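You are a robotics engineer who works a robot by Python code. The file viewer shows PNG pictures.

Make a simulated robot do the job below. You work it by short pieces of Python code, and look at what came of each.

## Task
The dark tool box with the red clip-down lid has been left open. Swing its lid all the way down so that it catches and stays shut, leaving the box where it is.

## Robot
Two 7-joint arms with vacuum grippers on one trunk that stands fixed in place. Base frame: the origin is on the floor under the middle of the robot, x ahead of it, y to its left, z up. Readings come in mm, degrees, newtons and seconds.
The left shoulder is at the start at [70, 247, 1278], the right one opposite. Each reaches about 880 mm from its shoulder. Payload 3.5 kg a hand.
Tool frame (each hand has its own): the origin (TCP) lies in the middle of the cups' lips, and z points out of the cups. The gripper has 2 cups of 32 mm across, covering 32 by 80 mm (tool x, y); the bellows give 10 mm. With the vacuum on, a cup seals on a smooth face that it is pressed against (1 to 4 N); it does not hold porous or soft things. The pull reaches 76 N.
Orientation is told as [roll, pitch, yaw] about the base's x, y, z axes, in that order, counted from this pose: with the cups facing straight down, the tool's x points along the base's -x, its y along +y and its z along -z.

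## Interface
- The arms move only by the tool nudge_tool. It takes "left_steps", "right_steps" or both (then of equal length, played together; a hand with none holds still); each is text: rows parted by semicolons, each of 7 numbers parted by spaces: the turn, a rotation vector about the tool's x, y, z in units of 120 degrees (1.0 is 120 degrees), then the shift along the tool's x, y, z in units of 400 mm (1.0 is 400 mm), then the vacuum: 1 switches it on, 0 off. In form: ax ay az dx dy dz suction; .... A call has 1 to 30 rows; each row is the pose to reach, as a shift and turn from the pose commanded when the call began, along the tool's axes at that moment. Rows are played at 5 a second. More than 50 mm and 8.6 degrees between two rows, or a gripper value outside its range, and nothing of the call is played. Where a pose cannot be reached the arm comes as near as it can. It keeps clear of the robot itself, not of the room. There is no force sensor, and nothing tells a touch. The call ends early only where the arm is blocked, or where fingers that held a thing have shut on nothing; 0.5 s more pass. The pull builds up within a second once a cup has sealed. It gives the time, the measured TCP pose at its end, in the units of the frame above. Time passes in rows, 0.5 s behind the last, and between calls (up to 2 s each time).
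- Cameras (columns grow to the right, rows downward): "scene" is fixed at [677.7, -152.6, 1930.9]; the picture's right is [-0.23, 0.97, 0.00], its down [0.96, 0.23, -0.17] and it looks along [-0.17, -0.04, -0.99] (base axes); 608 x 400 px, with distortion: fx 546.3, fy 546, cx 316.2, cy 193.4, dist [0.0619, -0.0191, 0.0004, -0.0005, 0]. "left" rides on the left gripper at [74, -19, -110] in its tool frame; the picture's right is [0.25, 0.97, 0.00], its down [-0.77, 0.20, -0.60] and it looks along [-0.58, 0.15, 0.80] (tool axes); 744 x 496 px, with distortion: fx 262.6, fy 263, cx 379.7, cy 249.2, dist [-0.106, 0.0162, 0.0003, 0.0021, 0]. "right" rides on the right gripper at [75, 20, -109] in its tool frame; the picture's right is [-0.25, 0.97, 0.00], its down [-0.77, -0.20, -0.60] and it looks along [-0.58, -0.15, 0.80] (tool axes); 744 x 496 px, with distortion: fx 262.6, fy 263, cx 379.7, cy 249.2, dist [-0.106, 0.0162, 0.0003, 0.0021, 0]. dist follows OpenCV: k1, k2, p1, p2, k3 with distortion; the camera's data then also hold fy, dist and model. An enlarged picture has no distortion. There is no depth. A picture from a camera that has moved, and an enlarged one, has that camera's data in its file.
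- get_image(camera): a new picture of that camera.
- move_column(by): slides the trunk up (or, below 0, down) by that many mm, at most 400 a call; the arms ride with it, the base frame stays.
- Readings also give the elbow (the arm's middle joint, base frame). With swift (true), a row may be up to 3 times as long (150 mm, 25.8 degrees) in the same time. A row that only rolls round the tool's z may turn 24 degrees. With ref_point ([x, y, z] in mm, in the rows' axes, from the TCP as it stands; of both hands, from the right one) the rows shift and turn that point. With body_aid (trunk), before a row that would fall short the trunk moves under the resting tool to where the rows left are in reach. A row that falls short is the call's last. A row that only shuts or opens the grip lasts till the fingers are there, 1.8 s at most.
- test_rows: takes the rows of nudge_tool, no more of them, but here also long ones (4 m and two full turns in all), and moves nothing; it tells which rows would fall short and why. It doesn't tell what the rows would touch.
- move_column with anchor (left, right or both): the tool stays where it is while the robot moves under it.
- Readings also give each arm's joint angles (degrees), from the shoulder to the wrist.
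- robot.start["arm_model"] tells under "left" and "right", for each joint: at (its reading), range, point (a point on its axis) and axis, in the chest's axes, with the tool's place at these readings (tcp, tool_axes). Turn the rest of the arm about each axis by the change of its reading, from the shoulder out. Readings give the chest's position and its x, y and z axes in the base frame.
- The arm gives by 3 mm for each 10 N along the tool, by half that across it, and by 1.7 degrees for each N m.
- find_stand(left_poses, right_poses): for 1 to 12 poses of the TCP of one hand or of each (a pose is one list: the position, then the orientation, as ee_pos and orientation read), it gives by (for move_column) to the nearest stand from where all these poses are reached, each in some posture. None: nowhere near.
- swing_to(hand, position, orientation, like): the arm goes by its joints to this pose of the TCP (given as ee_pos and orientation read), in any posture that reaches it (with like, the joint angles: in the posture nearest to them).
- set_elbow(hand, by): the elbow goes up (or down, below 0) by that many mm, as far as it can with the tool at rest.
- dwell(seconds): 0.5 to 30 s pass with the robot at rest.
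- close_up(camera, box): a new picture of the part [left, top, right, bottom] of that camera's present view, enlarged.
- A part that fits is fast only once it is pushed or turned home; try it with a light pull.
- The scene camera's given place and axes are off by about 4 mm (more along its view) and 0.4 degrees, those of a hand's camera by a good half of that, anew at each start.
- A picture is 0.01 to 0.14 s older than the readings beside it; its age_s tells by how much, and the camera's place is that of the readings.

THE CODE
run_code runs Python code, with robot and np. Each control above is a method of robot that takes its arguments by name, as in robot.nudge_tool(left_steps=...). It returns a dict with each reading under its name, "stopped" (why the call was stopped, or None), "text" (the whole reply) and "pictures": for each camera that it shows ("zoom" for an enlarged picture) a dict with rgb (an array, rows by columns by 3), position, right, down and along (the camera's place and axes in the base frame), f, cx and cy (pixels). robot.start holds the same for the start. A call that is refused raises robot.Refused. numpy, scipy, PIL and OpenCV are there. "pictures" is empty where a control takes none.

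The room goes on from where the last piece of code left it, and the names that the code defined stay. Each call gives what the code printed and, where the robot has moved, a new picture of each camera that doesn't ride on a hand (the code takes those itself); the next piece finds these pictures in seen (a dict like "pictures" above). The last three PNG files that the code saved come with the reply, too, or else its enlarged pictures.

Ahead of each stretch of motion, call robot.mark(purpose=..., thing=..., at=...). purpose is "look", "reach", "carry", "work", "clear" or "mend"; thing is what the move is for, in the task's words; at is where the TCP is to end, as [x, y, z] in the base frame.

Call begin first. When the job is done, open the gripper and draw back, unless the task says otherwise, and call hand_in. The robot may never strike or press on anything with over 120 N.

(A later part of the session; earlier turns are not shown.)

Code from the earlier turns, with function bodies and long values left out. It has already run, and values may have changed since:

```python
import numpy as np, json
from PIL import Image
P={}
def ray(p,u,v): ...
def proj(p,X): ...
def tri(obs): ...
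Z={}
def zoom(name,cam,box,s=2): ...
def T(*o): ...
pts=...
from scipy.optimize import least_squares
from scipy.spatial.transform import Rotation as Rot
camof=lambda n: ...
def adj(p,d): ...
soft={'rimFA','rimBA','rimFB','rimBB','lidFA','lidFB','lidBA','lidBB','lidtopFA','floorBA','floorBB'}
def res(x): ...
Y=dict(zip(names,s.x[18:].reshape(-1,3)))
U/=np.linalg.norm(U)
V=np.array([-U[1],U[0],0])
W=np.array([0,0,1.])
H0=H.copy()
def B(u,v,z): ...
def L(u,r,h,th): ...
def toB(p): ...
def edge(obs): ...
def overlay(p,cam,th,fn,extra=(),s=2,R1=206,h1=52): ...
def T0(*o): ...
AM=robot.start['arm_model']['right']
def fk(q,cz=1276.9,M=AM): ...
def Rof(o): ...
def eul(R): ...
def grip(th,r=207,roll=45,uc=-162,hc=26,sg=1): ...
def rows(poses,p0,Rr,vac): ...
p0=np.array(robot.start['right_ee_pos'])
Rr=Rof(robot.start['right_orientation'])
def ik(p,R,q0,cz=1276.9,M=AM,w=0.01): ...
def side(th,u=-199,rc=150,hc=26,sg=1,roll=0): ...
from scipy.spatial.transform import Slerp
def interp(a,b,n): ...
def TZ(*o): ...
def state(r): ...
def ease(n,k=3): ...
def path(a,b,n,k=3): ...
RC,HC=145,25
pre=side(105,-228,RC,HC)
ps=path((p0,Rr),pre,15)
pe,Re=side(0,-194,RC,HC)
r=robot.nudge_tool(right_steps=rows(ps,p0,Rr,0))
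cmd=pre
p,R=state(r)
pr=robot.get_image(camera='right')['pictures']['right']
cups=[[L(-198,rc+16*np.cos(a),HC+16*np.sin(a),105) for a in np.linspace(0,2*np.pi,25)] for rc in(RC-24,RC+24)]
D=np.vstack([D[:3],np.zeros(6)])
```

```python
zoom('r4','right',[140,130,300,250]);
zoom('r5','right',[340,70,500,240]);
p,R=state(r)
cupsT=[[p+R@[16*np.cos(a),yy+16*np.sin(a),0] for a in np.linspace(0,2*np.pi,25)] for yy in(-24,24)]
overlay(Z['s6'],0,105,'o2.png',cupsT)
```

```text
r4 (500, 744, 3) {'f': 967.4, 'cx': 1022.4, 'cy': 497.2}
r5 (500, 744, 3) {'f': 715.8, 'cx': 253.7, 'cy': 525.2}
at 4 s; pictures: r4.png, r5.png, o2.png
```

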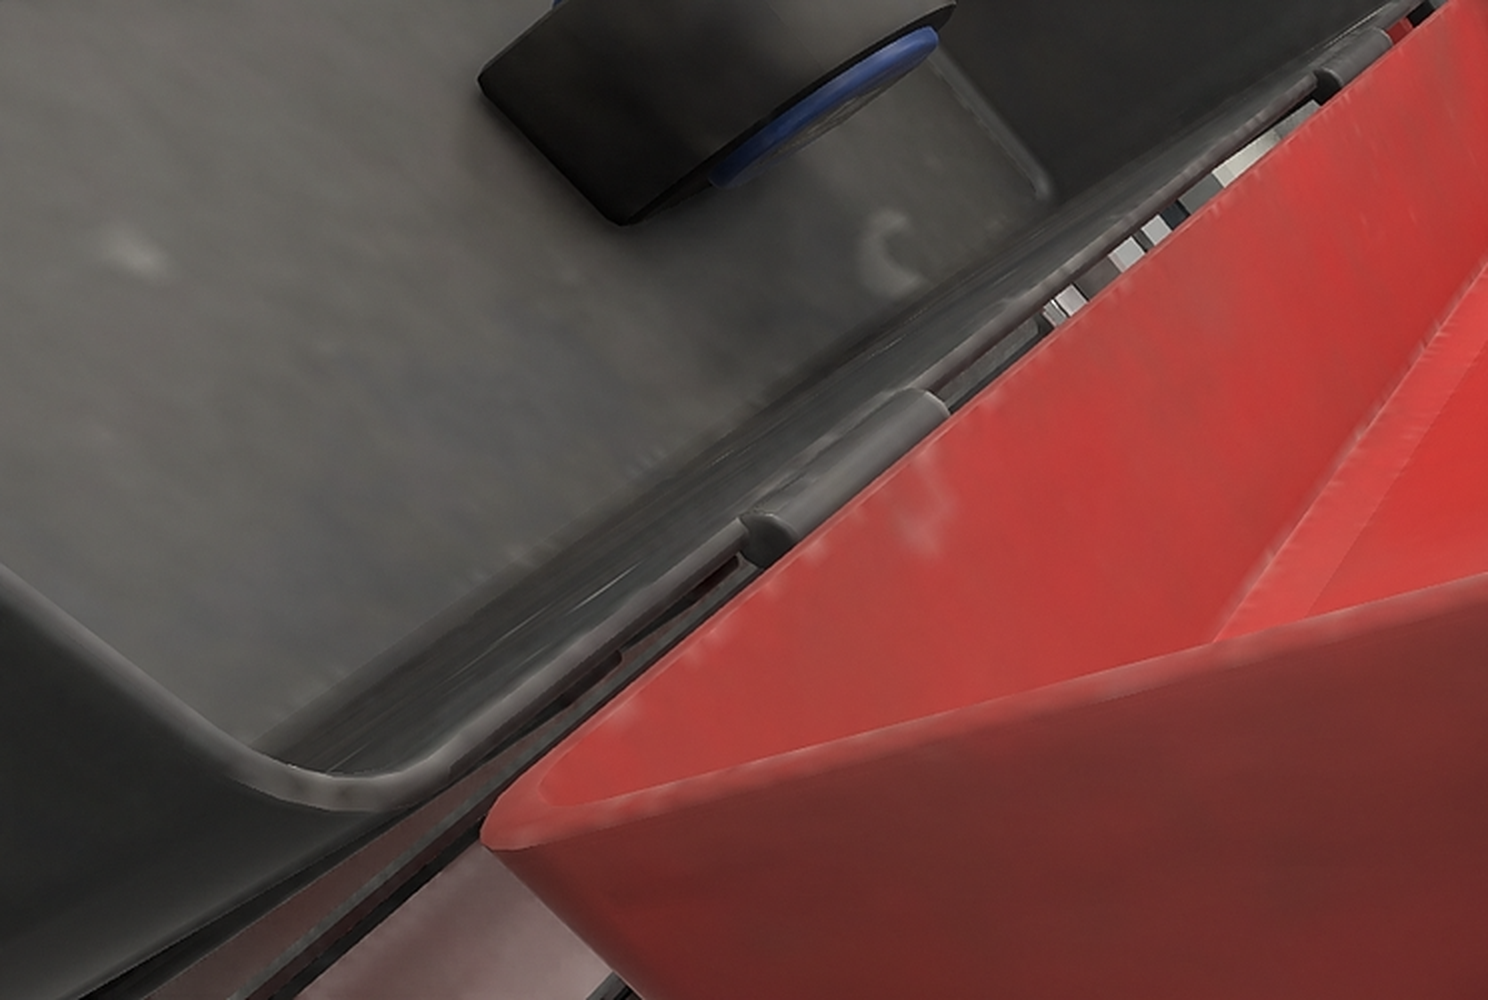

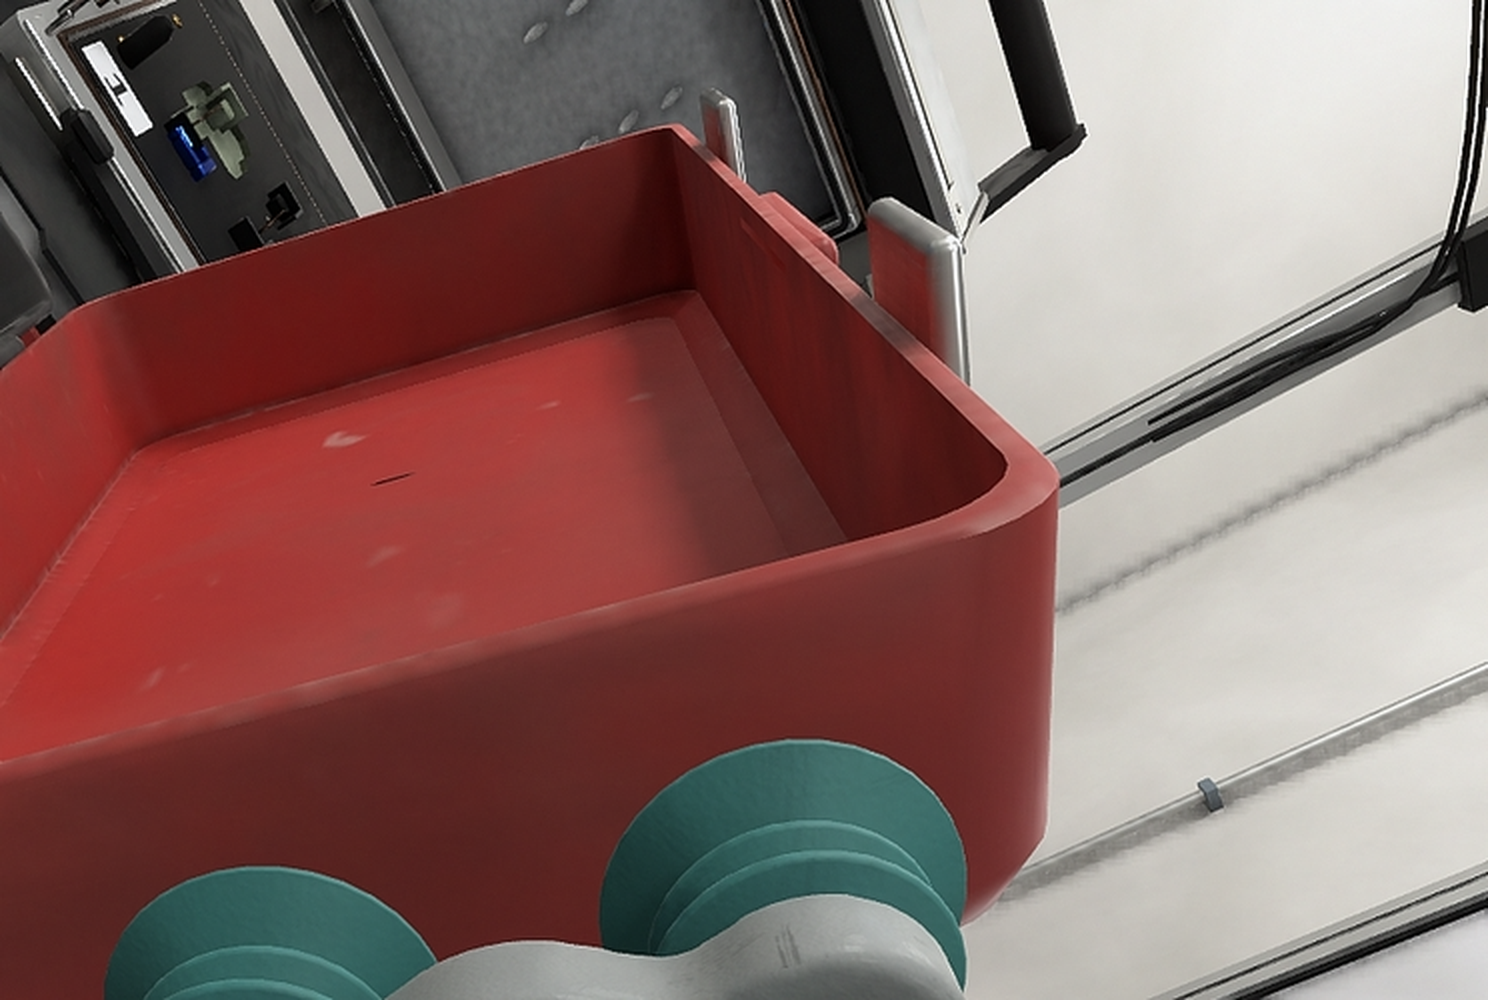

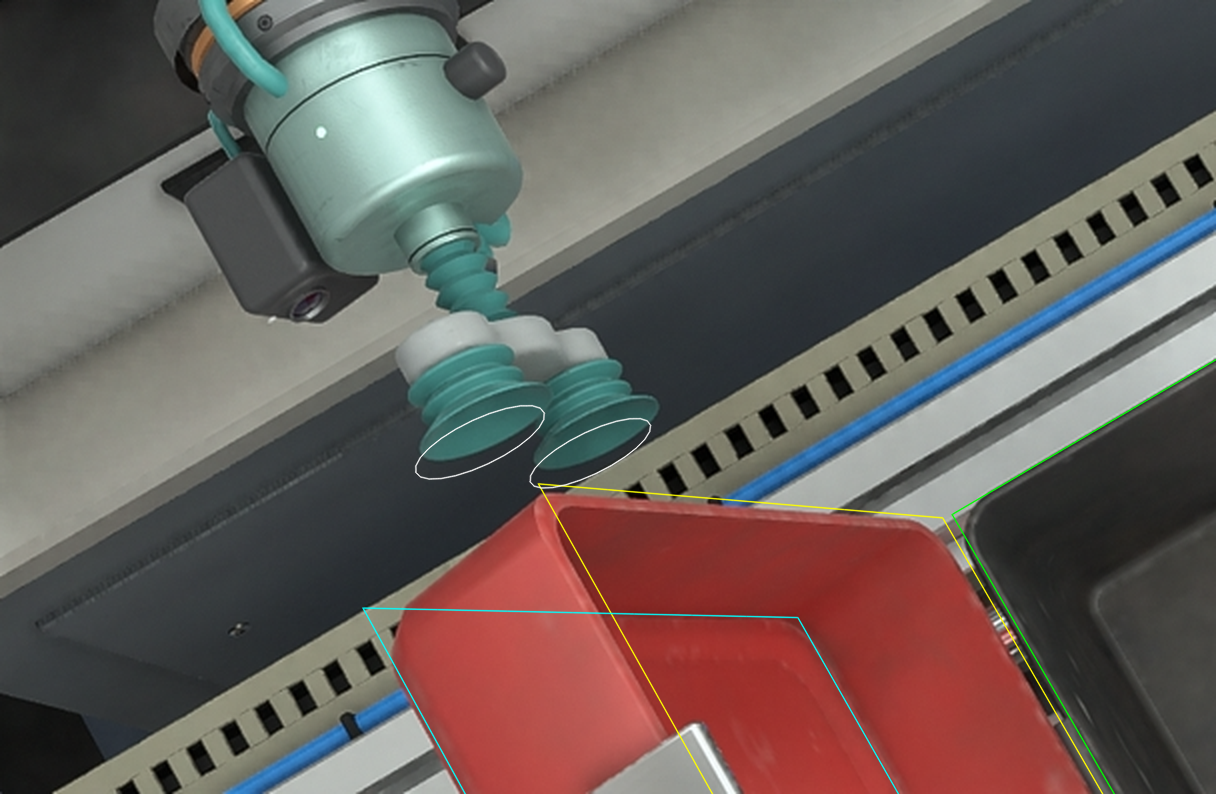

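```python
Z['rf']=pr;Z['sf']=P['scene'];Z['lf']=P['left']
pts2={k:list(v) for k,v in pts.items()}
for k,o in {'mark2':('r5',393,479),'spot':('r5',343,439),'cA1':('r5',955,238),'cA2':('r5',890,199),'cB1':('r5',733,101),'cB2':('r5',717,90),'hole':('rf',121,236),'floorBB':('r4',1045,195),'hingeA1':('r4',775,525),'hingeA2':('r4',932,400),'hingeB1':('r4',1330,78),'hingeB2':('r4',1385,36),'rimBA':('r4',352,808)}.items(): pts2[k].append(o)
pts2['smudge']=[('s2',869,603),('l3',815,548),('r2',526,558),('r4',140,255)]
soft2=soft|{'hingeA1','hingeA2','hingeB1','hingeB2'}
def adjc(p,d,e=None):
    q=dict(p);C=np.stack([p['right'],p['down'],p['along']],1)
    R=Rot.from_rotvec(C@np.radians(d[3:])).as_matrix();q['position']=p['position']+C@d[:3]
    for k in('right','down','along'):q[k]=R@p[k]
    return q
view=lambda n:3 if n in('r4','r5','rf') else camof(n)
p1,R1=state(r);pl=np.array(robot.start['left_ee_pos']);Rl=Rof(robot.start['left_orientation'])
def camq(n,D,N):
    q=adjc(Z[n],D[camof(n)])
    if view(n) in(1,2):q=adjc(q,N[view(n)-1])
    return q
names=list(pts2)
def res(x):
    D=x[:18].reshape(3,6);N=x[18:30].reshape(2,6);Y=dict(zip(names,x[30:].reshape(-1,3)));rr=[]
    Q={n:camq(n,D,N) for n in Z}
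    def er(n,u,v,X_):
        o,d=ray(Q[n],u/2-.25,v/2-.25);e=X_-o;return e-d*(e@d)
    for k in names:
        for n,u,v in pts2[k]: rr+=list(er(n,u,v,Y[k])/(2.5 if k in soft2 else 0.8))
    rr+=list(er('s6',486,421,p1+24*R1[:,1])/.6)+list(er('s6',597,432,p1-24*R1[:,1])/.6)
    for n,pp,RR,yy,ol in[('r5',p1,R1,24,[(818,740),(700,775),(600,915),(945,810),(966,890)]),('r5',p1,R1,-24,[(265,867),(150,908),(105,990),(400,918)]),('lf',pl,Rl,-24,[(645,400),(585,440),(712,438)]),('lf',pl,Rl,24,[(845,447),(906,485),(795,468)])]:
        for u,v in ol:
            o,d=ray(Q[n],u/2-.25,v/2-.25);o=RR.T@(o-pp);d=RR.T@d;w=o-d*o[2]/d[2]
            rr.append((np.hypot(w[0],w[1]-yy)-16)/.8)
    rr+=list(D[0]/[3,3,6,.3,.3,.3])+list(D[1]/[2,2,3,.25,.25,.25])+list(D[2]/[2,2,3,.25,.25,.25])+list((N/[1,1,1,.15,.15,.15]).ravel())
    for g,s in[(['cA1','cA2','cB1','cB2'],.7),(['cA3','cA4','cB3','cB4'],1),(['keepA1','keepA2','keepB1','keepB2'],.7),(['rimFA','rimBA','rimFB','rimBB'],1),(['hingeA1','hingeA2','hingeB1','hingeB2'],1),(['mark1','mark2'],1)]:
        z=np.array([Y[k][2] for k in g]);rr+=list((z-z.mean())/s)
    return np.array(rr)
Y['smudge']=np.array([600,-240,812.])
s=least_squares(res,np.r_[np.zeros(30),np.array([Y[k] for k in names]).ravel()],loss='soft_l1')
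D2=s.x[:18].reshape(3,6);N2=s.x[18:30].reshape(2,6);Y2=dict(zip(names,s.x[30:].reshape(-1,3)))
print(D2.round(2),N2.round(2),np.sqrt(np.mean(s.fun**2)))
for k in names: print(k,Y2[k].round(1),toB(Y2[k]),(toB(Y2[k])-toB(Y[k])).round(1))
def onu(n,u,v,uu):
    o,d=ray(camq(n,D2,N2),u/2-.25,v/2-.25);return toB(o+d*(uu-(o-H0)@U)/(d@U))
uA=toB(Y2['hingeA1'])[0];print('knuckle A centre',onu('r4',768,541,uA),'B',onu('r4',1324,85,toB(Y2['hingeB1'])[0]))
# lid rim line on side A: planes from scene and right camera
def plane(n,a,b):
    o,d1=ray(camq(n,D2,N2),a[0]/2-.25,a[1]/2-.25);_,d2=ray(camq(n,D2,N2),b[0]/2-.25,b[1]/2-.25);nn=np.cross(d1,d2);return o,nn/np.linalg.norm(nn)
o,nn=plane('s6',(600,496),(890,518))
for n,u,v in[('r4',600,832),('r4',1100,706),('r5',200,712),('r5',900,553)]:
    o2,d=ray(camq(n,D2,N2),u/2-.25,v/2-.25);print('lid rim A',toB(o2+d*((o-o2)@nn)/(d@nn)))
```

```text
[[-0.5   2.96  4.9  -0.46 -0.2   0.15]
 [ 1.81 -0.6   4.88 -0.17  0.05 -0.06]
 [-1.14  1.77  2.84 -0.06  0.07 -0.11]] [[ 0.36 -0.14  0.3  -0.05  0.02 -0.02]
 [-0.17  1.37 -2.13 -0.11  0.03  0.11]] 0.876467525230415
rimFA [ 423.3 -273.2  922.8] [-192.1  198.1   -5.7] [ 1.9 -3.9 -5.9]
rimBA [ 561.9 -414.7  922.6] [-193.     0.2   -5.9] [ 2.4 -5.9 -5.7]
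rimFB [7.001e+02 9.000e-01 9.226e+02] [197.5 198.7  -5.9] [ 4.2 -3.6 -5.8]
rimBB [ 840.5 -140.5  922.4] [197.9  -0.6  -6.1] [ 4.7 -5.1 -5.7]
hole [ 540.3 -246.6  812.9] [ -90.2  134.9 -115.6] [ 2.6 -4.5 -7.6]
cA1 [ 644.1 -405.  1134.2] [-127.6  -50.8  205.7] [ 2.3 -4.3 -2.8]
cA2 [ 670.4 -378.5 1134.2] [-90.3 -50.4 205.7] [ 2.4 -4.4 -2.9]
cA3 [ 666.  -427.4 1127.6] [-127.8  -82.1  199.1] [ 2.3 -4.5 -3.2]
cA4 [ 692.9 -400.3 1127.3] [-89.6 -81.6 198.8] [ 2.6 -4.6 -3.3]
cB1 [ 803.7 -247.1 1134. ] [ 96.8 -50.6 205.5] [ 3.4 -4.5 -2.9]
cB2 [ 829.8 -220.8 1134.1] [134.  -50.2 205.6] [ 3.7 -4.6 -2.9]
cB3 [ 826.3 -269.5 1127.2] [ 97.2 -82.4 198.7] [ 3.6 -4.5 -3.2]
cB4 [ 853.1 -242.3 1127.6] [135.3 -81.8 199.1] [ 3.7 -4.5 -3.3]
lidFA [ 602.4 -457.  1119. ] [-193.9  -58.4  190.5] [ 1.9 -4.4 -3.6]
lidFB [ 880.8 -183.6 1123.6] [196.4 -59.5 195.1] [ 4.6 -4.5 -3.5]
lidBA [ 567.7 -421.3  936. ] [-193.5   -8.6    7.5] [ 2.2 -4.8 -4.9]
lidBB [ 848.  -145.9  929.3] [199.5  -9.7   0.8] [ 4.5 -5.  -5.2]
lidtopFA [ 639.8 -485.4 1112.1] [-187.3 -104.9  183.6] [ 2.1 -4.5 -3.2]
keepA1 [ 461.4 -224.8  924.1] [-130.9  205.9   -4.4] [ 2.3 -3.7 -6.9]
keepA2 [ 493.  -194.1  923.9] [-86.9 205.5  -4.6] [ 2.6 -3.8 -6.8]
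keepB1 [622.3 -67.4 924.3] [ 94.1 204.8  -4.2] [ 4.  -3.7 -6.8]
keepB2 [652.2 -36.9 924.1] [136.8 205.4  -4.4] [ 4.3 -3.6 -6.8]
hingeA1 [ 611.2 -372.7  926.1] [-128.4   -4.7   -2.4] [ 2.4 -4.9 -5.6]
hingeA2 [ 639.5 -345.7  926.1] [-89.2  -5.3  -2.4] [ 2.9 -4.5 -5.4]
hingeB1 [ 770.3 -215.2  925.8] [95.5 -4.4 -2.7] [ 3.7 -4.9 -5.2]
hingeB2 [ 799.  -187.6  926. ] [135.3  -4.9  -2.5] [ 4.2 -5.  -5.8]
floorBA [ 562.1 -400.5  805.7] [-182.8   10.2 -122.8] [ 2.5 -5.  -5.7]
floorBB [ 827.9 -139.2  803.6] [ 189.9    9.2 -124.9] [ 4.9 -5.6 -7.6]
mark1 [ 706.6 -389.5 1014.6] [-72.3 -83.6  86.1] [ 2.7 -5.5 -4.3]
mark2 [ 813.6 -283.1 1014.1] [ 78.6 -83.1  85.6] [ 3.9 -5.1 -4.4]
spot [ 855.2 -235.   994.1] [141.9 -78.2  65.6] [ 4.3 -5.2 -4.8]
smudge [ 623.9 -255.9  804.4] [ -37.3   69.6 -124.1] [  5.8 -28.   -7.6]
knuckle A centre [-128.4   -5.5   -4.8] B [95.5 -4.7 -5.7]
lid rim A [-196.9  -13.3   16.9]
lid rim A [-197.   -26.    63.9]
lid rim A [-195.4  -36.2  110.4]
lid rim A [-196.6  -56.8  181.2]
at 4 s; pictures: none, as the robot has not moved
```

```python
g=robot.get_image(camera='right');print(g['text']);print({k:v for k,v in g['pictures']['right'].items() if k!='rgb'})
print('cam in tool now',R1.T@(pr['position']-p1),' start',Rr.T@(P['right']['position']-p0),' left',Rl.T@(P['left']['position']-pl))
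i=0
for k in names:
    out=[]
    for o in pts2[k]:
        out.append((o[0],round(float(np.linalg.norm(s.fun[i:i+3])*(2.5 if k in soft2 else .8)),1)));i+=3
    print(k,out)
print(s.fun[i:i+6].round(1),s.fun[i+6:i+21].round(1))
overlay(Z['r5'],3,105,'o2.png',cupsT)
zoom('l4','left',[280,185,470,310]);
overlay(Z['l4'],3,105,'o3.png',[[pl+Rl@[16*np.cos(a),yy+16*np.sin(a),0] for a in np.linspace(0,2*np.pi,25)] for yy in(-24,24)])
zoom('l5','left',[0,40,200,220]);
overlay(Z['l5'],1,105,'l5.png',cupsT)
```

```text
taken
{'position': array([ 453.3, -514.2, 1101.7]), 'right': array([ 0.3486, -0.3558,  0.8671]), 'down': array([ 0.0513, -0.9165, -0.3967]), 'along': array([ 0.9359,  0.1828, -0.3012]), 'f': 262.6, 'cx': 379.7, 'cy': 249.2, 'fy': 263.0, 'dist': array([-0.106 ,  0.0162,  0.0003,  0.0021,  0.    ]), 'model': 'radial', 'age_s': 0.025}
cam in tool now [  74.7172676    18.66283227 -111.79641593]  start [  74.57253044   19.53052101 -110.93032251]  left [  75.09134844  -19.7        -109.56910782]
rimFA [('s2', 0.8), ('l3', 2.9), ('r2', 1.3)]
rimBA [('s2', 0.7), ('l3', 3.8), ('r2', 1.1), ('r4', 1.9)]
rimFB [('s3', 0.7), ('r2', 0.7)]
rimBB [('s3', 0.7), ('r2', 1.8), ('l3', 1.1)]
hole [('s2', 0.2), ('l3', 0.2), ('r2', 0.6), ('rf', 0.7)]
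cA1 [('s2', 0.4), ('r3', 0.8), ('l2', 0.1), ('r5', 1.1)]
cA2 [('s2', 0.2), ('r3', 0.3), ('l2', 0.4), ('r5', 0.8)]
cA3 [('s2', 0.1), ('l2', 0.1)]
cA4 [('s2', 0.3), ('r3', 0.7), ('l2', 0.7)]
cB1 [('s3', 0.1), ('r3', 0.8), ('l2', 0.4), ('r5', 0.9)]
cB2 [('s3', 0.3), ('r3', 0.5), ('l2', 1.1), ('r5', 1.5)]
cB3 [('s3', 0.3), ('r3', 0.4), ('l2', 0.5)]
cB4 [('s3', 1.0), ('r3', 0.4), ('l2', 1.2)]
lidFA [('s2', 0.9), ('l2', 0.9)]
lidFB [('r3', 1.1), ('l2', 1.1)]
lidBA [('s2', 0.1), ('l2', 0.1)]
lidBB [('s3', 0.7), ('l2', 1.5), ('r3', 1.8)]
lidtopFA [('s2', 2.2), ('l2', 2.2)]
keepA1 [('s2', 0.3), ('r2', 0.9), ('l3', 0.9)]
keepA2 [('s2', 0.3), ('r2', 0.2), ('l3', 0.6)]
keepB1 [('s3', 1.4), ('r2', 0.3), ('l3', 0.9)]
keepB2 [('s3', 0.2), ('r2', 0.8), ('l3', 0.8)]
hingeA1 [('s2', 0.4), ('l3', 0.6), ('r4', 0.1)]
hingeA2 [('s2', 0.6), ('l3', 1.0), ('r4', 0.8)]
hingeB1 [('s3', 0.2), ('l3', 1.0), ('r3', 1.0), ('r4', 0.9)]
hingeB2 [('s3', 0.4), ('l3', 0.4), ('r3', 0.7), ('r4', 0.6)]
floorBA [('s2', 0.1), ('l3', 0.1)]
floorBB [('s3', 0.6), ('l3', 0.1), ('r2', 1.3), ('r4', 0.8)]
mark1 [('l2', 0.2), ('r3', 0.2)]
mark2 [('l2', 0.0), ('r3', 0.5), ('r5', 0.6)]
spot [('l2', 0.5), ('r3', 0.3), ('r5', 0.9)]
smudge [('s2', 0.8), ('l3', 0.4), ('r2', 11.6), ('r4', 0.7)]
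[-0.   0.5 -0.2  0.3  0.2 -0.1] [ 0.4 -0.3  1.  -0.2 -0.   0.3  0.3  1.  -0.1  0.   0.9 -0.4 -0.1  0.3
 -0.1]
l4 (500, 744, 3) {'f': 1006.8, 'cx': 392.0, 'cy': 257.0}
l5 (500, 744, 3) {'f': 592.0, 'cx': 1056.0, 'cy': 569.8}
at 4 s; pictures: l4.png, o3.png, l5.png
```

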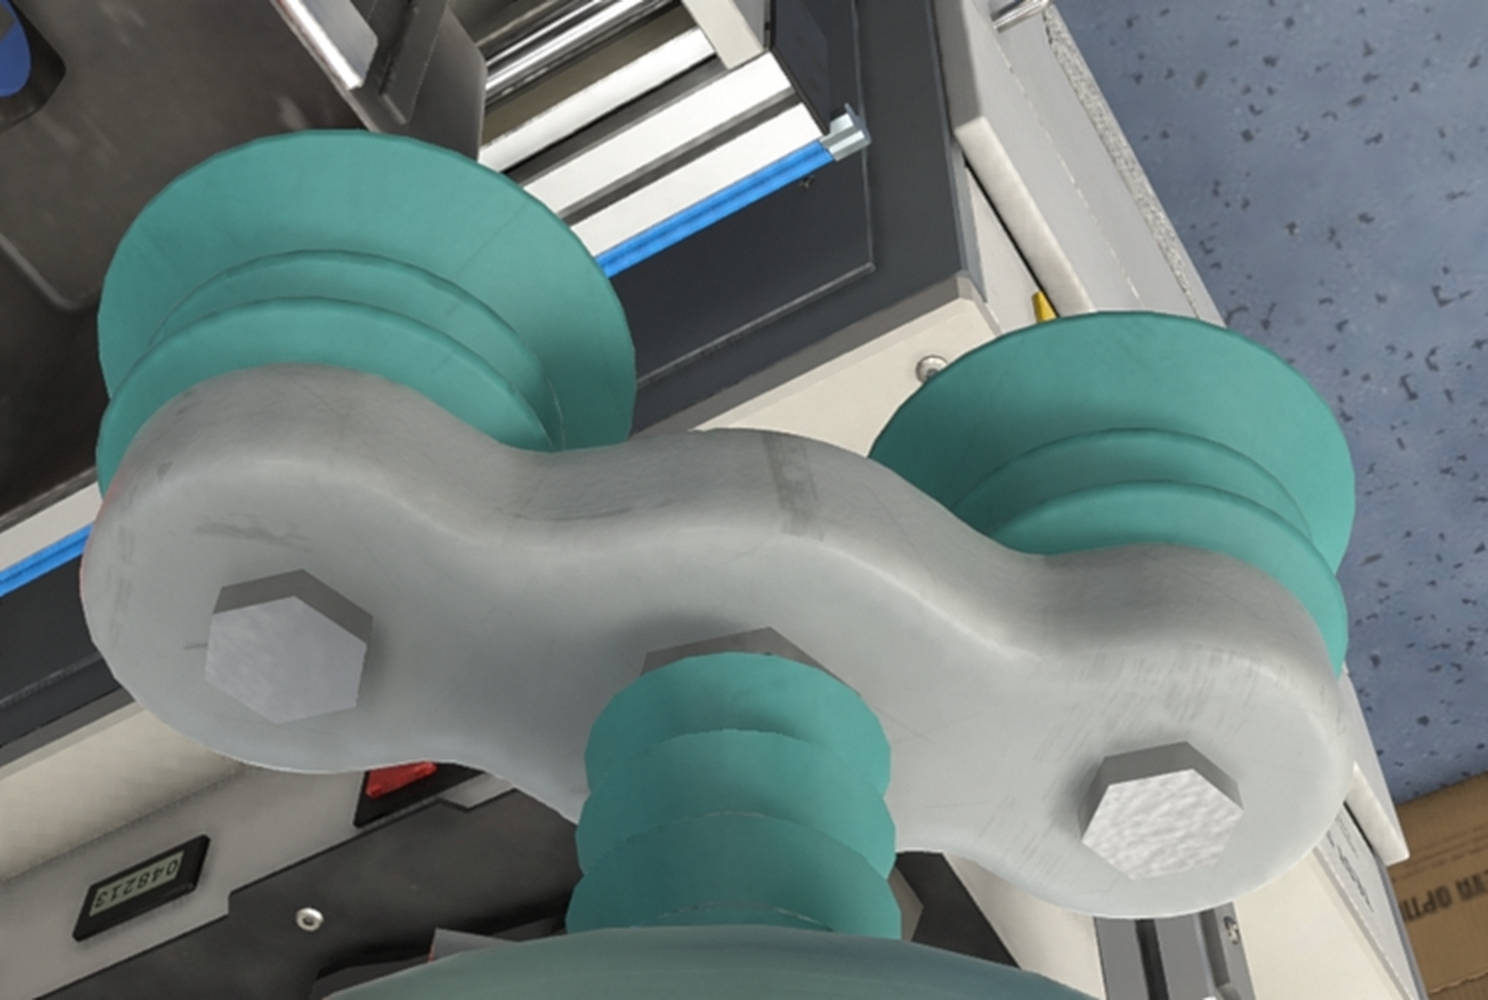

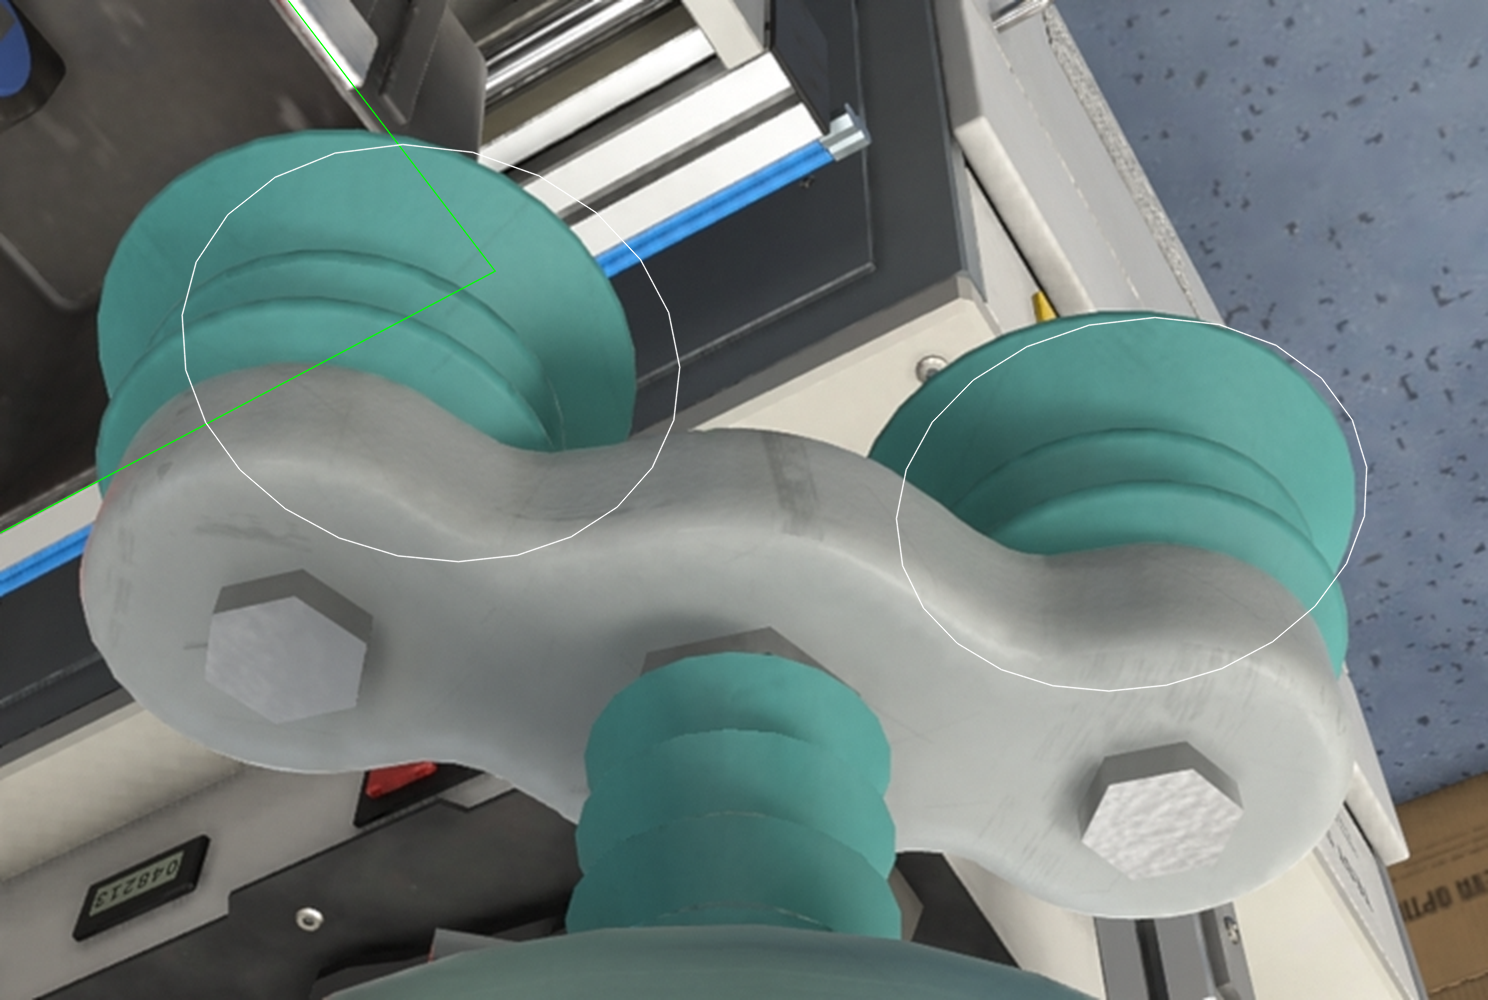

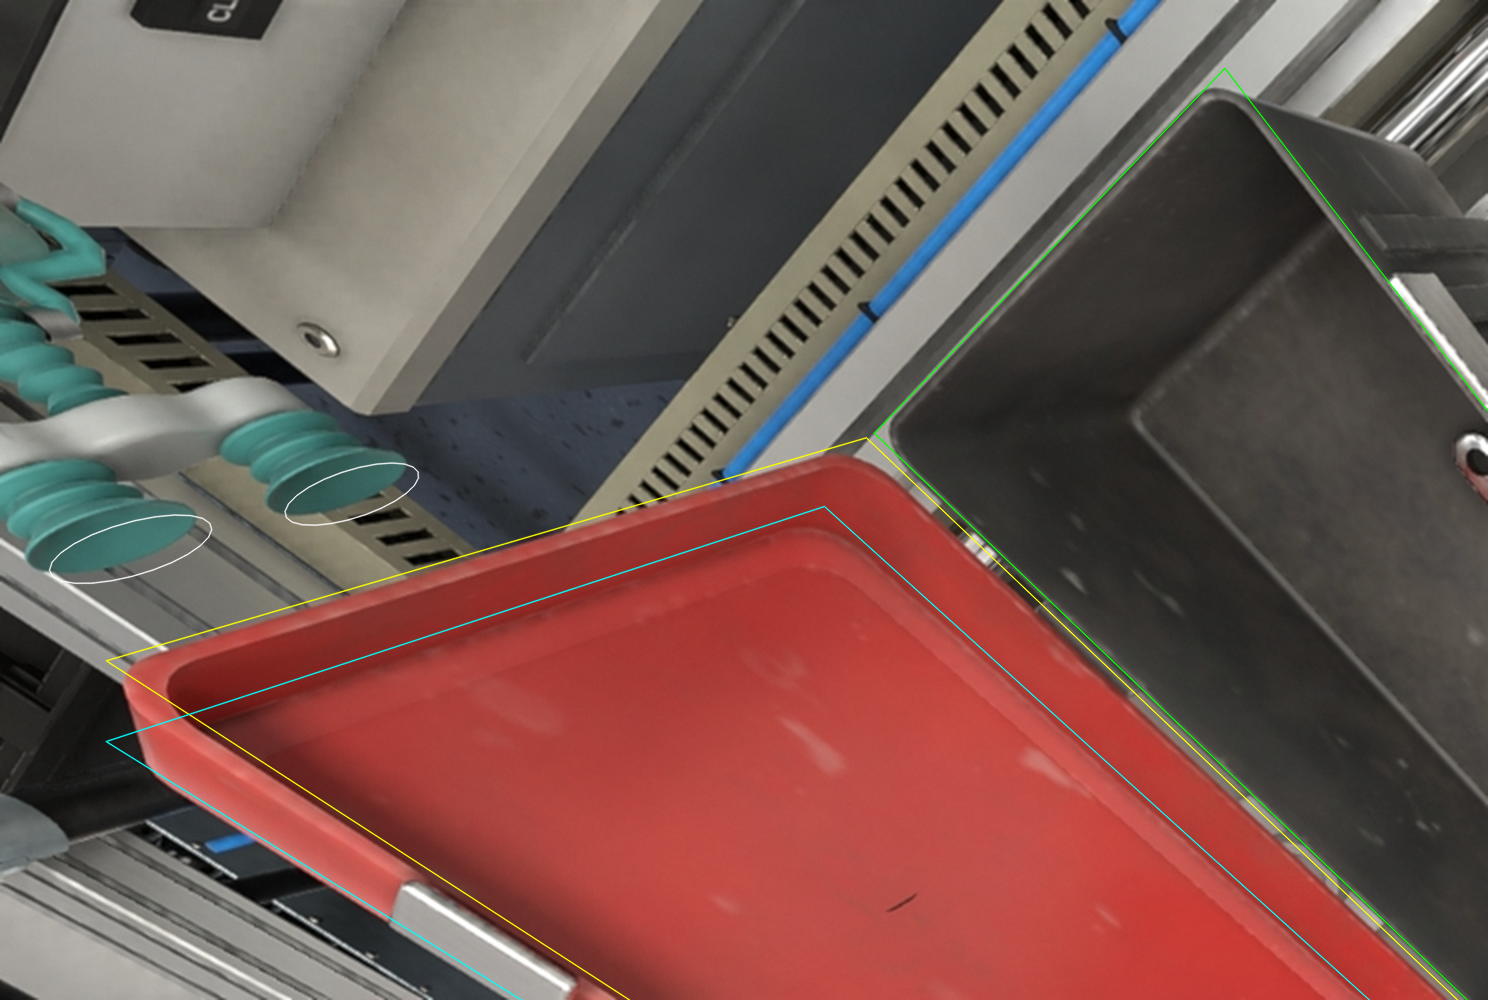

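```python
pts2['smudge']=[('s2',869,603),('l3',815,548),('r4',140,255)]
pm=(p1+cmd[0]+(pr['position']-R1@[75,20,-109.5]))/3;print('TCP est',toB(pm),'cmd',toB(cmd[0]))
p1s=p1;p1=pm
def res2(x):
    rr=list(res(x));D=x[:18].reshape(3,6);N=x[18:30].reshape(2,6);q=camq('l5',D,N)
    for u,v,X_ in[(112,539,p1+24*R1[:,1]),(335,482,p1-24*R1[:,1])]:
        o,d=ray(q,u/2-.25,v/2-.25);e=X_-o;rr+=list((e-d*(e@d))/.8)
    return np.array(rr)
s=least_squares(res2,s.x,loss='soft_l1')
D2=s.x[:18].reshape(3,6);N2=s.x[18:30].reshape(2,6);Y2=dict(zip(names,s.x[30:].reshape(-1,3)))
print(D2.round(2),N2.round(2),np.sqrt(np.mean(s.fun**2)),s.fun[-6:].round(1))
for k in names: print(k,toB(Y2[k]))
print('knuckle A centre',onu('r4',768,541,toB(Y2['hingeA1'])[0]),'B',onu('r4',1324,85,toB(Y2['hingeB1'])[0]))
o,nn=plane('s6',(600,496),(890,518))
for n,u,v in[('r4',600,832),('r4',1100,706),('r5',200,712),('r5',900,553)]:
    o2,d=ray(camq(n,D2,N2),u/2-.25,v/2-.25);print('lid rim A',toB(o2+d*((o-o2)@nn)/(d@nn)))
print('lid top edge',onu('rf',500,546,-195),onu('rf',600,525,-195),onu('r5',990,908,-195))
print('box rim A',onu('r4',20,612,-196),onu('r4',200,752,-196),onu('rf',10,182,-196))
```

```text
TCP est [-229.2  -61.9  134.5] cmd [-228.   -61.7  133.6]
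[[-0.56  2.18  4.71 -0.49 -0.18  0.15]
 [ 1.77 -0.59  5.01 -0.15  0.08  0.01]
 [-2.15  2.53  2.77 -0.02  0.08 -0.13]] [[ 0.35 -0.14  0.3  -0.05  0.03  0.  ]
 [ 0.12  0.55 -1.5  -0.02  0.1   0.17]] 0.41543131603240224 [-0.6  0.  -0.4  0.   0.1 -0.2]
rimFA [-192.3  198.8   -6.7]
rimBA [-193.3    0.5   -7. ]
rimFB [197.8 199.4  -6.9]
rimBB [198.   -0.2  -7.2]
hole [ -90.3  135.5 -117.1]
cA1 [-128.   -50.6  204.7]
cA2 [-90.7 -50.2 204.7]
cA3 [-128.3  -82.   198. ]
cA4 [-90.  -81.5 197.8]
cB1 [ 96.6 -50.4 204.6]
cB2 [133.8 -50.  204.6]
cB3 [ 97.  -82.4 197.7]
cB4 [135.2 -81.8 198.1]
lidFA [-194.4  -58.3  189.3]
lidFB [196.1 -59.4 194.2]
lidBA [-194.    -8.4    5.9]
lidBB [199.5  -9.3  -0.2]
lidtopFA [-187.8 -104.9  182.3]
keepA1 [-131.1  206.5   -5. ]
keepA2 [-87.  206.2  -5.2]
keepB1 [ 94.  205.5  -4.8]
keepB2 [136.8 206.   -4.9]
hingeA1 [-128.7   -4.4   -3.7]
hingeA2 [-89.5  -5.1  -3.6]
hingeB1 [95.5 -4.1 -3.9]
hingeB2 [135.3  -4.6  -3.7]
floorBA [-183.3   10.4 -124.9]
floorBB [ 190.     9.7 -126.1]
mark1 [-72.6 -83.2  85. ]
mark2 [ 78.3 -82.8  84.5]
spot [141.7 -77.8  64.6]
smudge [ -37.5   69.4 -126. ]
knuckle A centre [-128.7   -5.4   -6. ] B [95.5 -4.4 -6.9]
lid rim A [-197.4  -13.3   15.9]
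lid rim A [-197.5  -25.9   62.8]
lid rim A [-195.9  -36.1  109.3]
lid rim A [-197.2  -56.6  180.1]
lid top edge [-195.   -62.7   17.1] [-195.   -74.    58.4] [-195.  -102.5  174.9]
box rim A [-196.    23.4   -7.6] [-196.     8.6   -8. ] [-196.   101.    -6.8]
at 4 s; pictures: none, as the robot has not moved
```

```python
H0=B(3,-5.3,-6.3);print(H0)
def adj(p,d): return adjc(p,d)
D=np.vstack([D2,D2[2]])
TH0=104.8;RC,HC=143,26
tgt=side(TH0,-195,RC,HC);print(toB(cmd[0]),toB(tgt[0]))
mid=side(TH0,-219,RC,HC);mid=(mid[0]*.6+.4*(cmd[0]+12*U),mid[1])
ps=[mid]+[side(TH0,u,RC,HC) for u in(-208,-201.5,-198,-195)]
r=robot.nudge_tool(right_steps=rows(ps,cmd[0],cmd[1],[0,0,1,1,1]));print(r['text'])
cmd=tgt
p,R=state(r);print(toB(p),toB(cmd[0]),Rot.from_matrix(cmd[1].T@R).as_rotvec(degrees=True).round(2))
pr2=robot.get_image(camera='right')['pictures']['right']
overlay(pr2,3,TH0,'o1.png',R1=208)
zoom('s7','scene',[90,110,450,400]);overlay(Z['s7'],0,TH0,'s7.png',R1=208)
zoom('r6','right',[280,150,500,290]);
```

```text
[ 705.12919355 -280.85942074  922.2       ]
[-231.   -56.4  139.9] [-195.   -61.7  131.6]
t: 5.0
left_ee_pos: [456.2, 17.7, 1337.8]
left_orientation: [0.6, 0.0, 0.0]
left_joint angles: [155.0, 5.5, 54.0, 94.3, 56.4, -62.4, -3.0]
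left_elbow: [239.2, 257.4, 1594.6]
right_ee_pos: [611.9, -473.0, 1053.4]
right_orientation: [89.9, 15.8, -45.3]
right_joint angles: [91.3, 62.5, 28.3, 70.5, -66.5, -26.1, 33.7]
right_elbow: [247.6, -555.2, 1255.5]
right joints allow a turn about the tool's z of: [150.0, -210.0]
trunk travel left (down, up): [-774.0, 66.0]
chest position: [-1.5, -30.5, 1280.4]
chest axes: [[1.0, 0.0011, 0.0008], [-0.0011, 0.9997, 0.0242], [-0.0008, -0.0242, 0.9997]]
[-201.4  -71.2  131.2] [-195.   -61.7  131.6] [0.11 0.05 1.  ]
s7 (397, 608, 3) {'f': 752.5, 'cx': 366.2, 'cy': 114.6}
r6 (500, 744, 3) {'f': 857.4, 'cx': 337.1, 'cy': 349.8}
at 5 s; pictures: scene, o1.png, s7.png, r6.png
```

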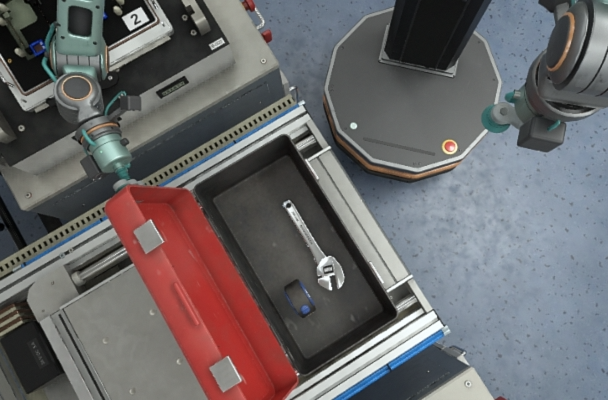

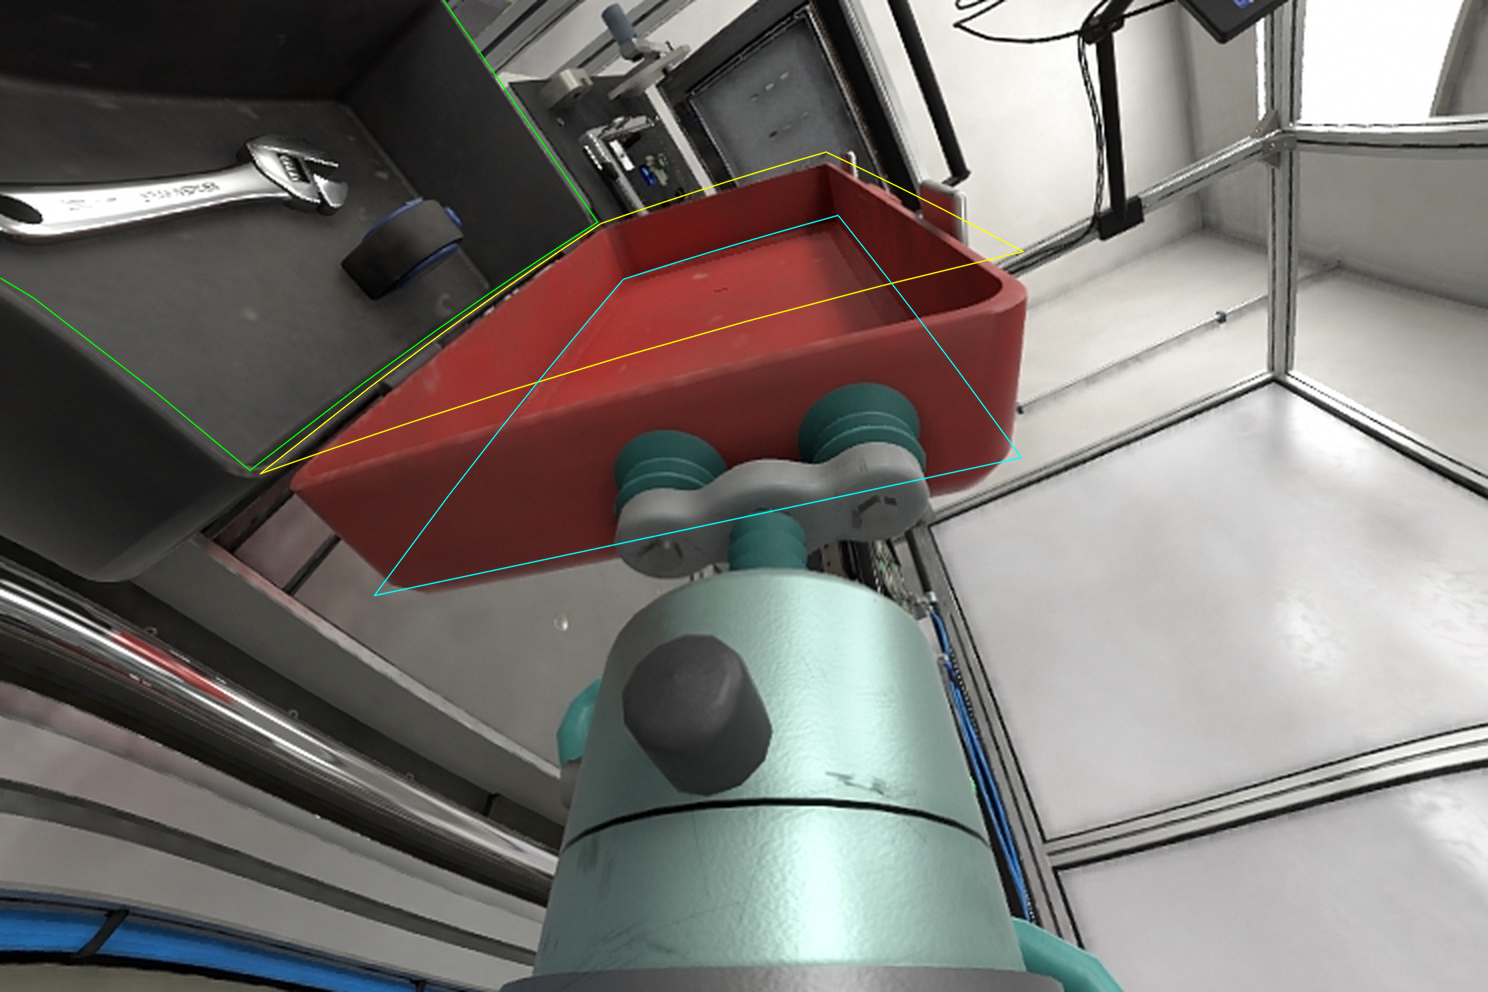

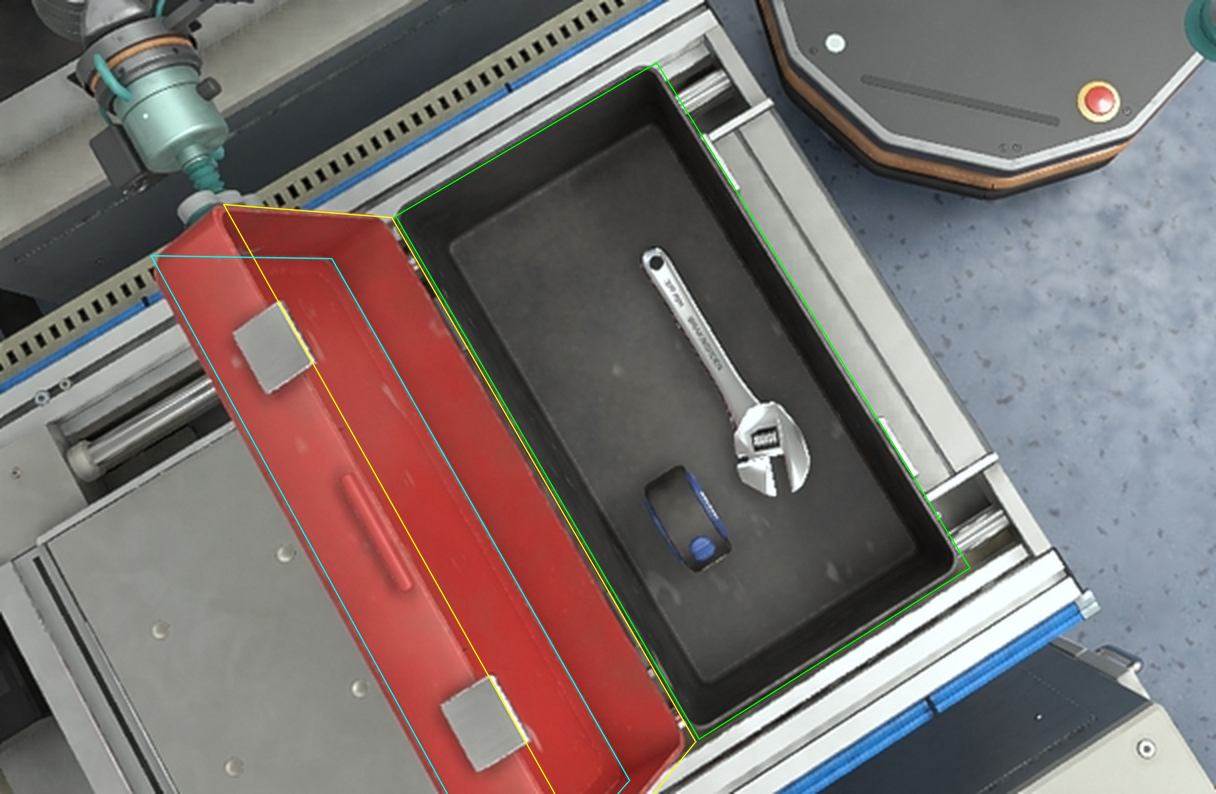

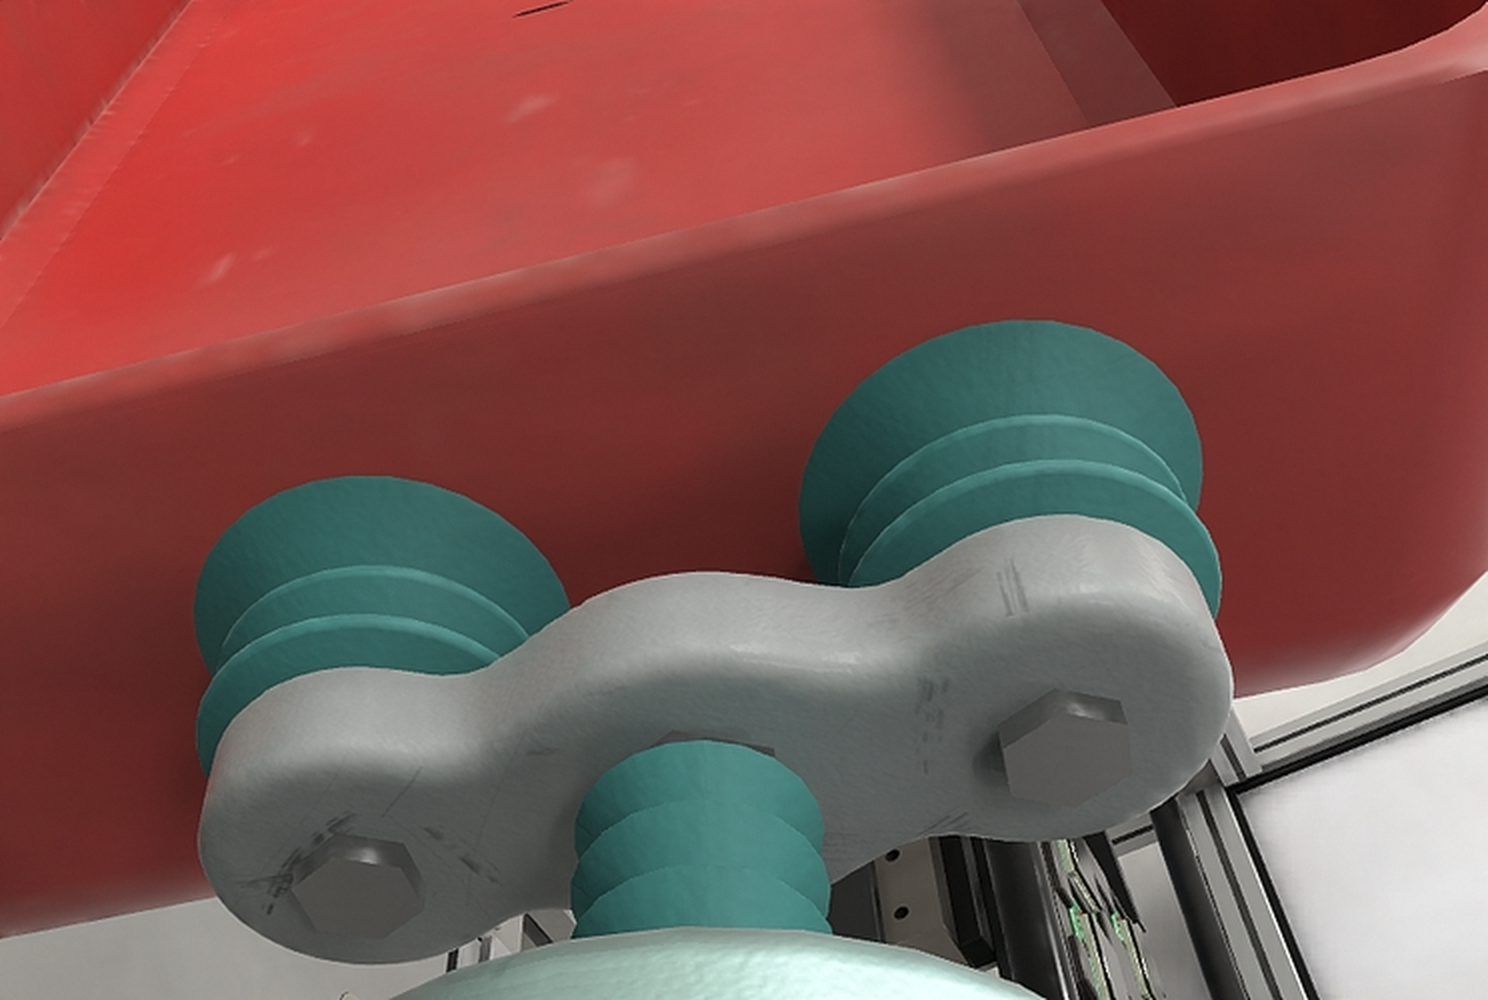

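```python
for c in['left','right','scene']:
    g=robot.get_image(camera=c);q=g['pictures'][c];print(c,g['text'],q['position'],q['along'],q['age_s'],[k for k in g])
    Image.fromarray(q['rgb']).resize((q['rgb'].shape[1]*2,q['rgb'].shape[0]*2),Image.LANCZOS).save(f'{c}2.png');P[c+'2']=q
print(P['left']['position'],pr2['position'],cmd[0]+cmd[1]@[75,20,-110])
```

```text
left taken [ 382.8   -2.2 1446.4] [ 0.5859  0.1612 -0.7942] 0.044 ['stopped', 'text', 'taken', 'pictures']
right taken [ 487.  -504.2 1091.6] [ 0.9325  0.19   -0.307 ] 0.023 ['stopped', 'text', 'taken', 'pictures']
scene taken [ 677.7 -152.6 1930.9] [-0.1665 -0.0398 -0.9852] 0.082 ['stopped', 'text', 'taken', 'pictures']
[ 382.6   13.3 1444.9] [ 487.  -504.2 1091.6] [ 484.11372905 -491.12133845 1092.30905448]
at 5 s; pictures: left2.png, right2.png, scene2.png
```

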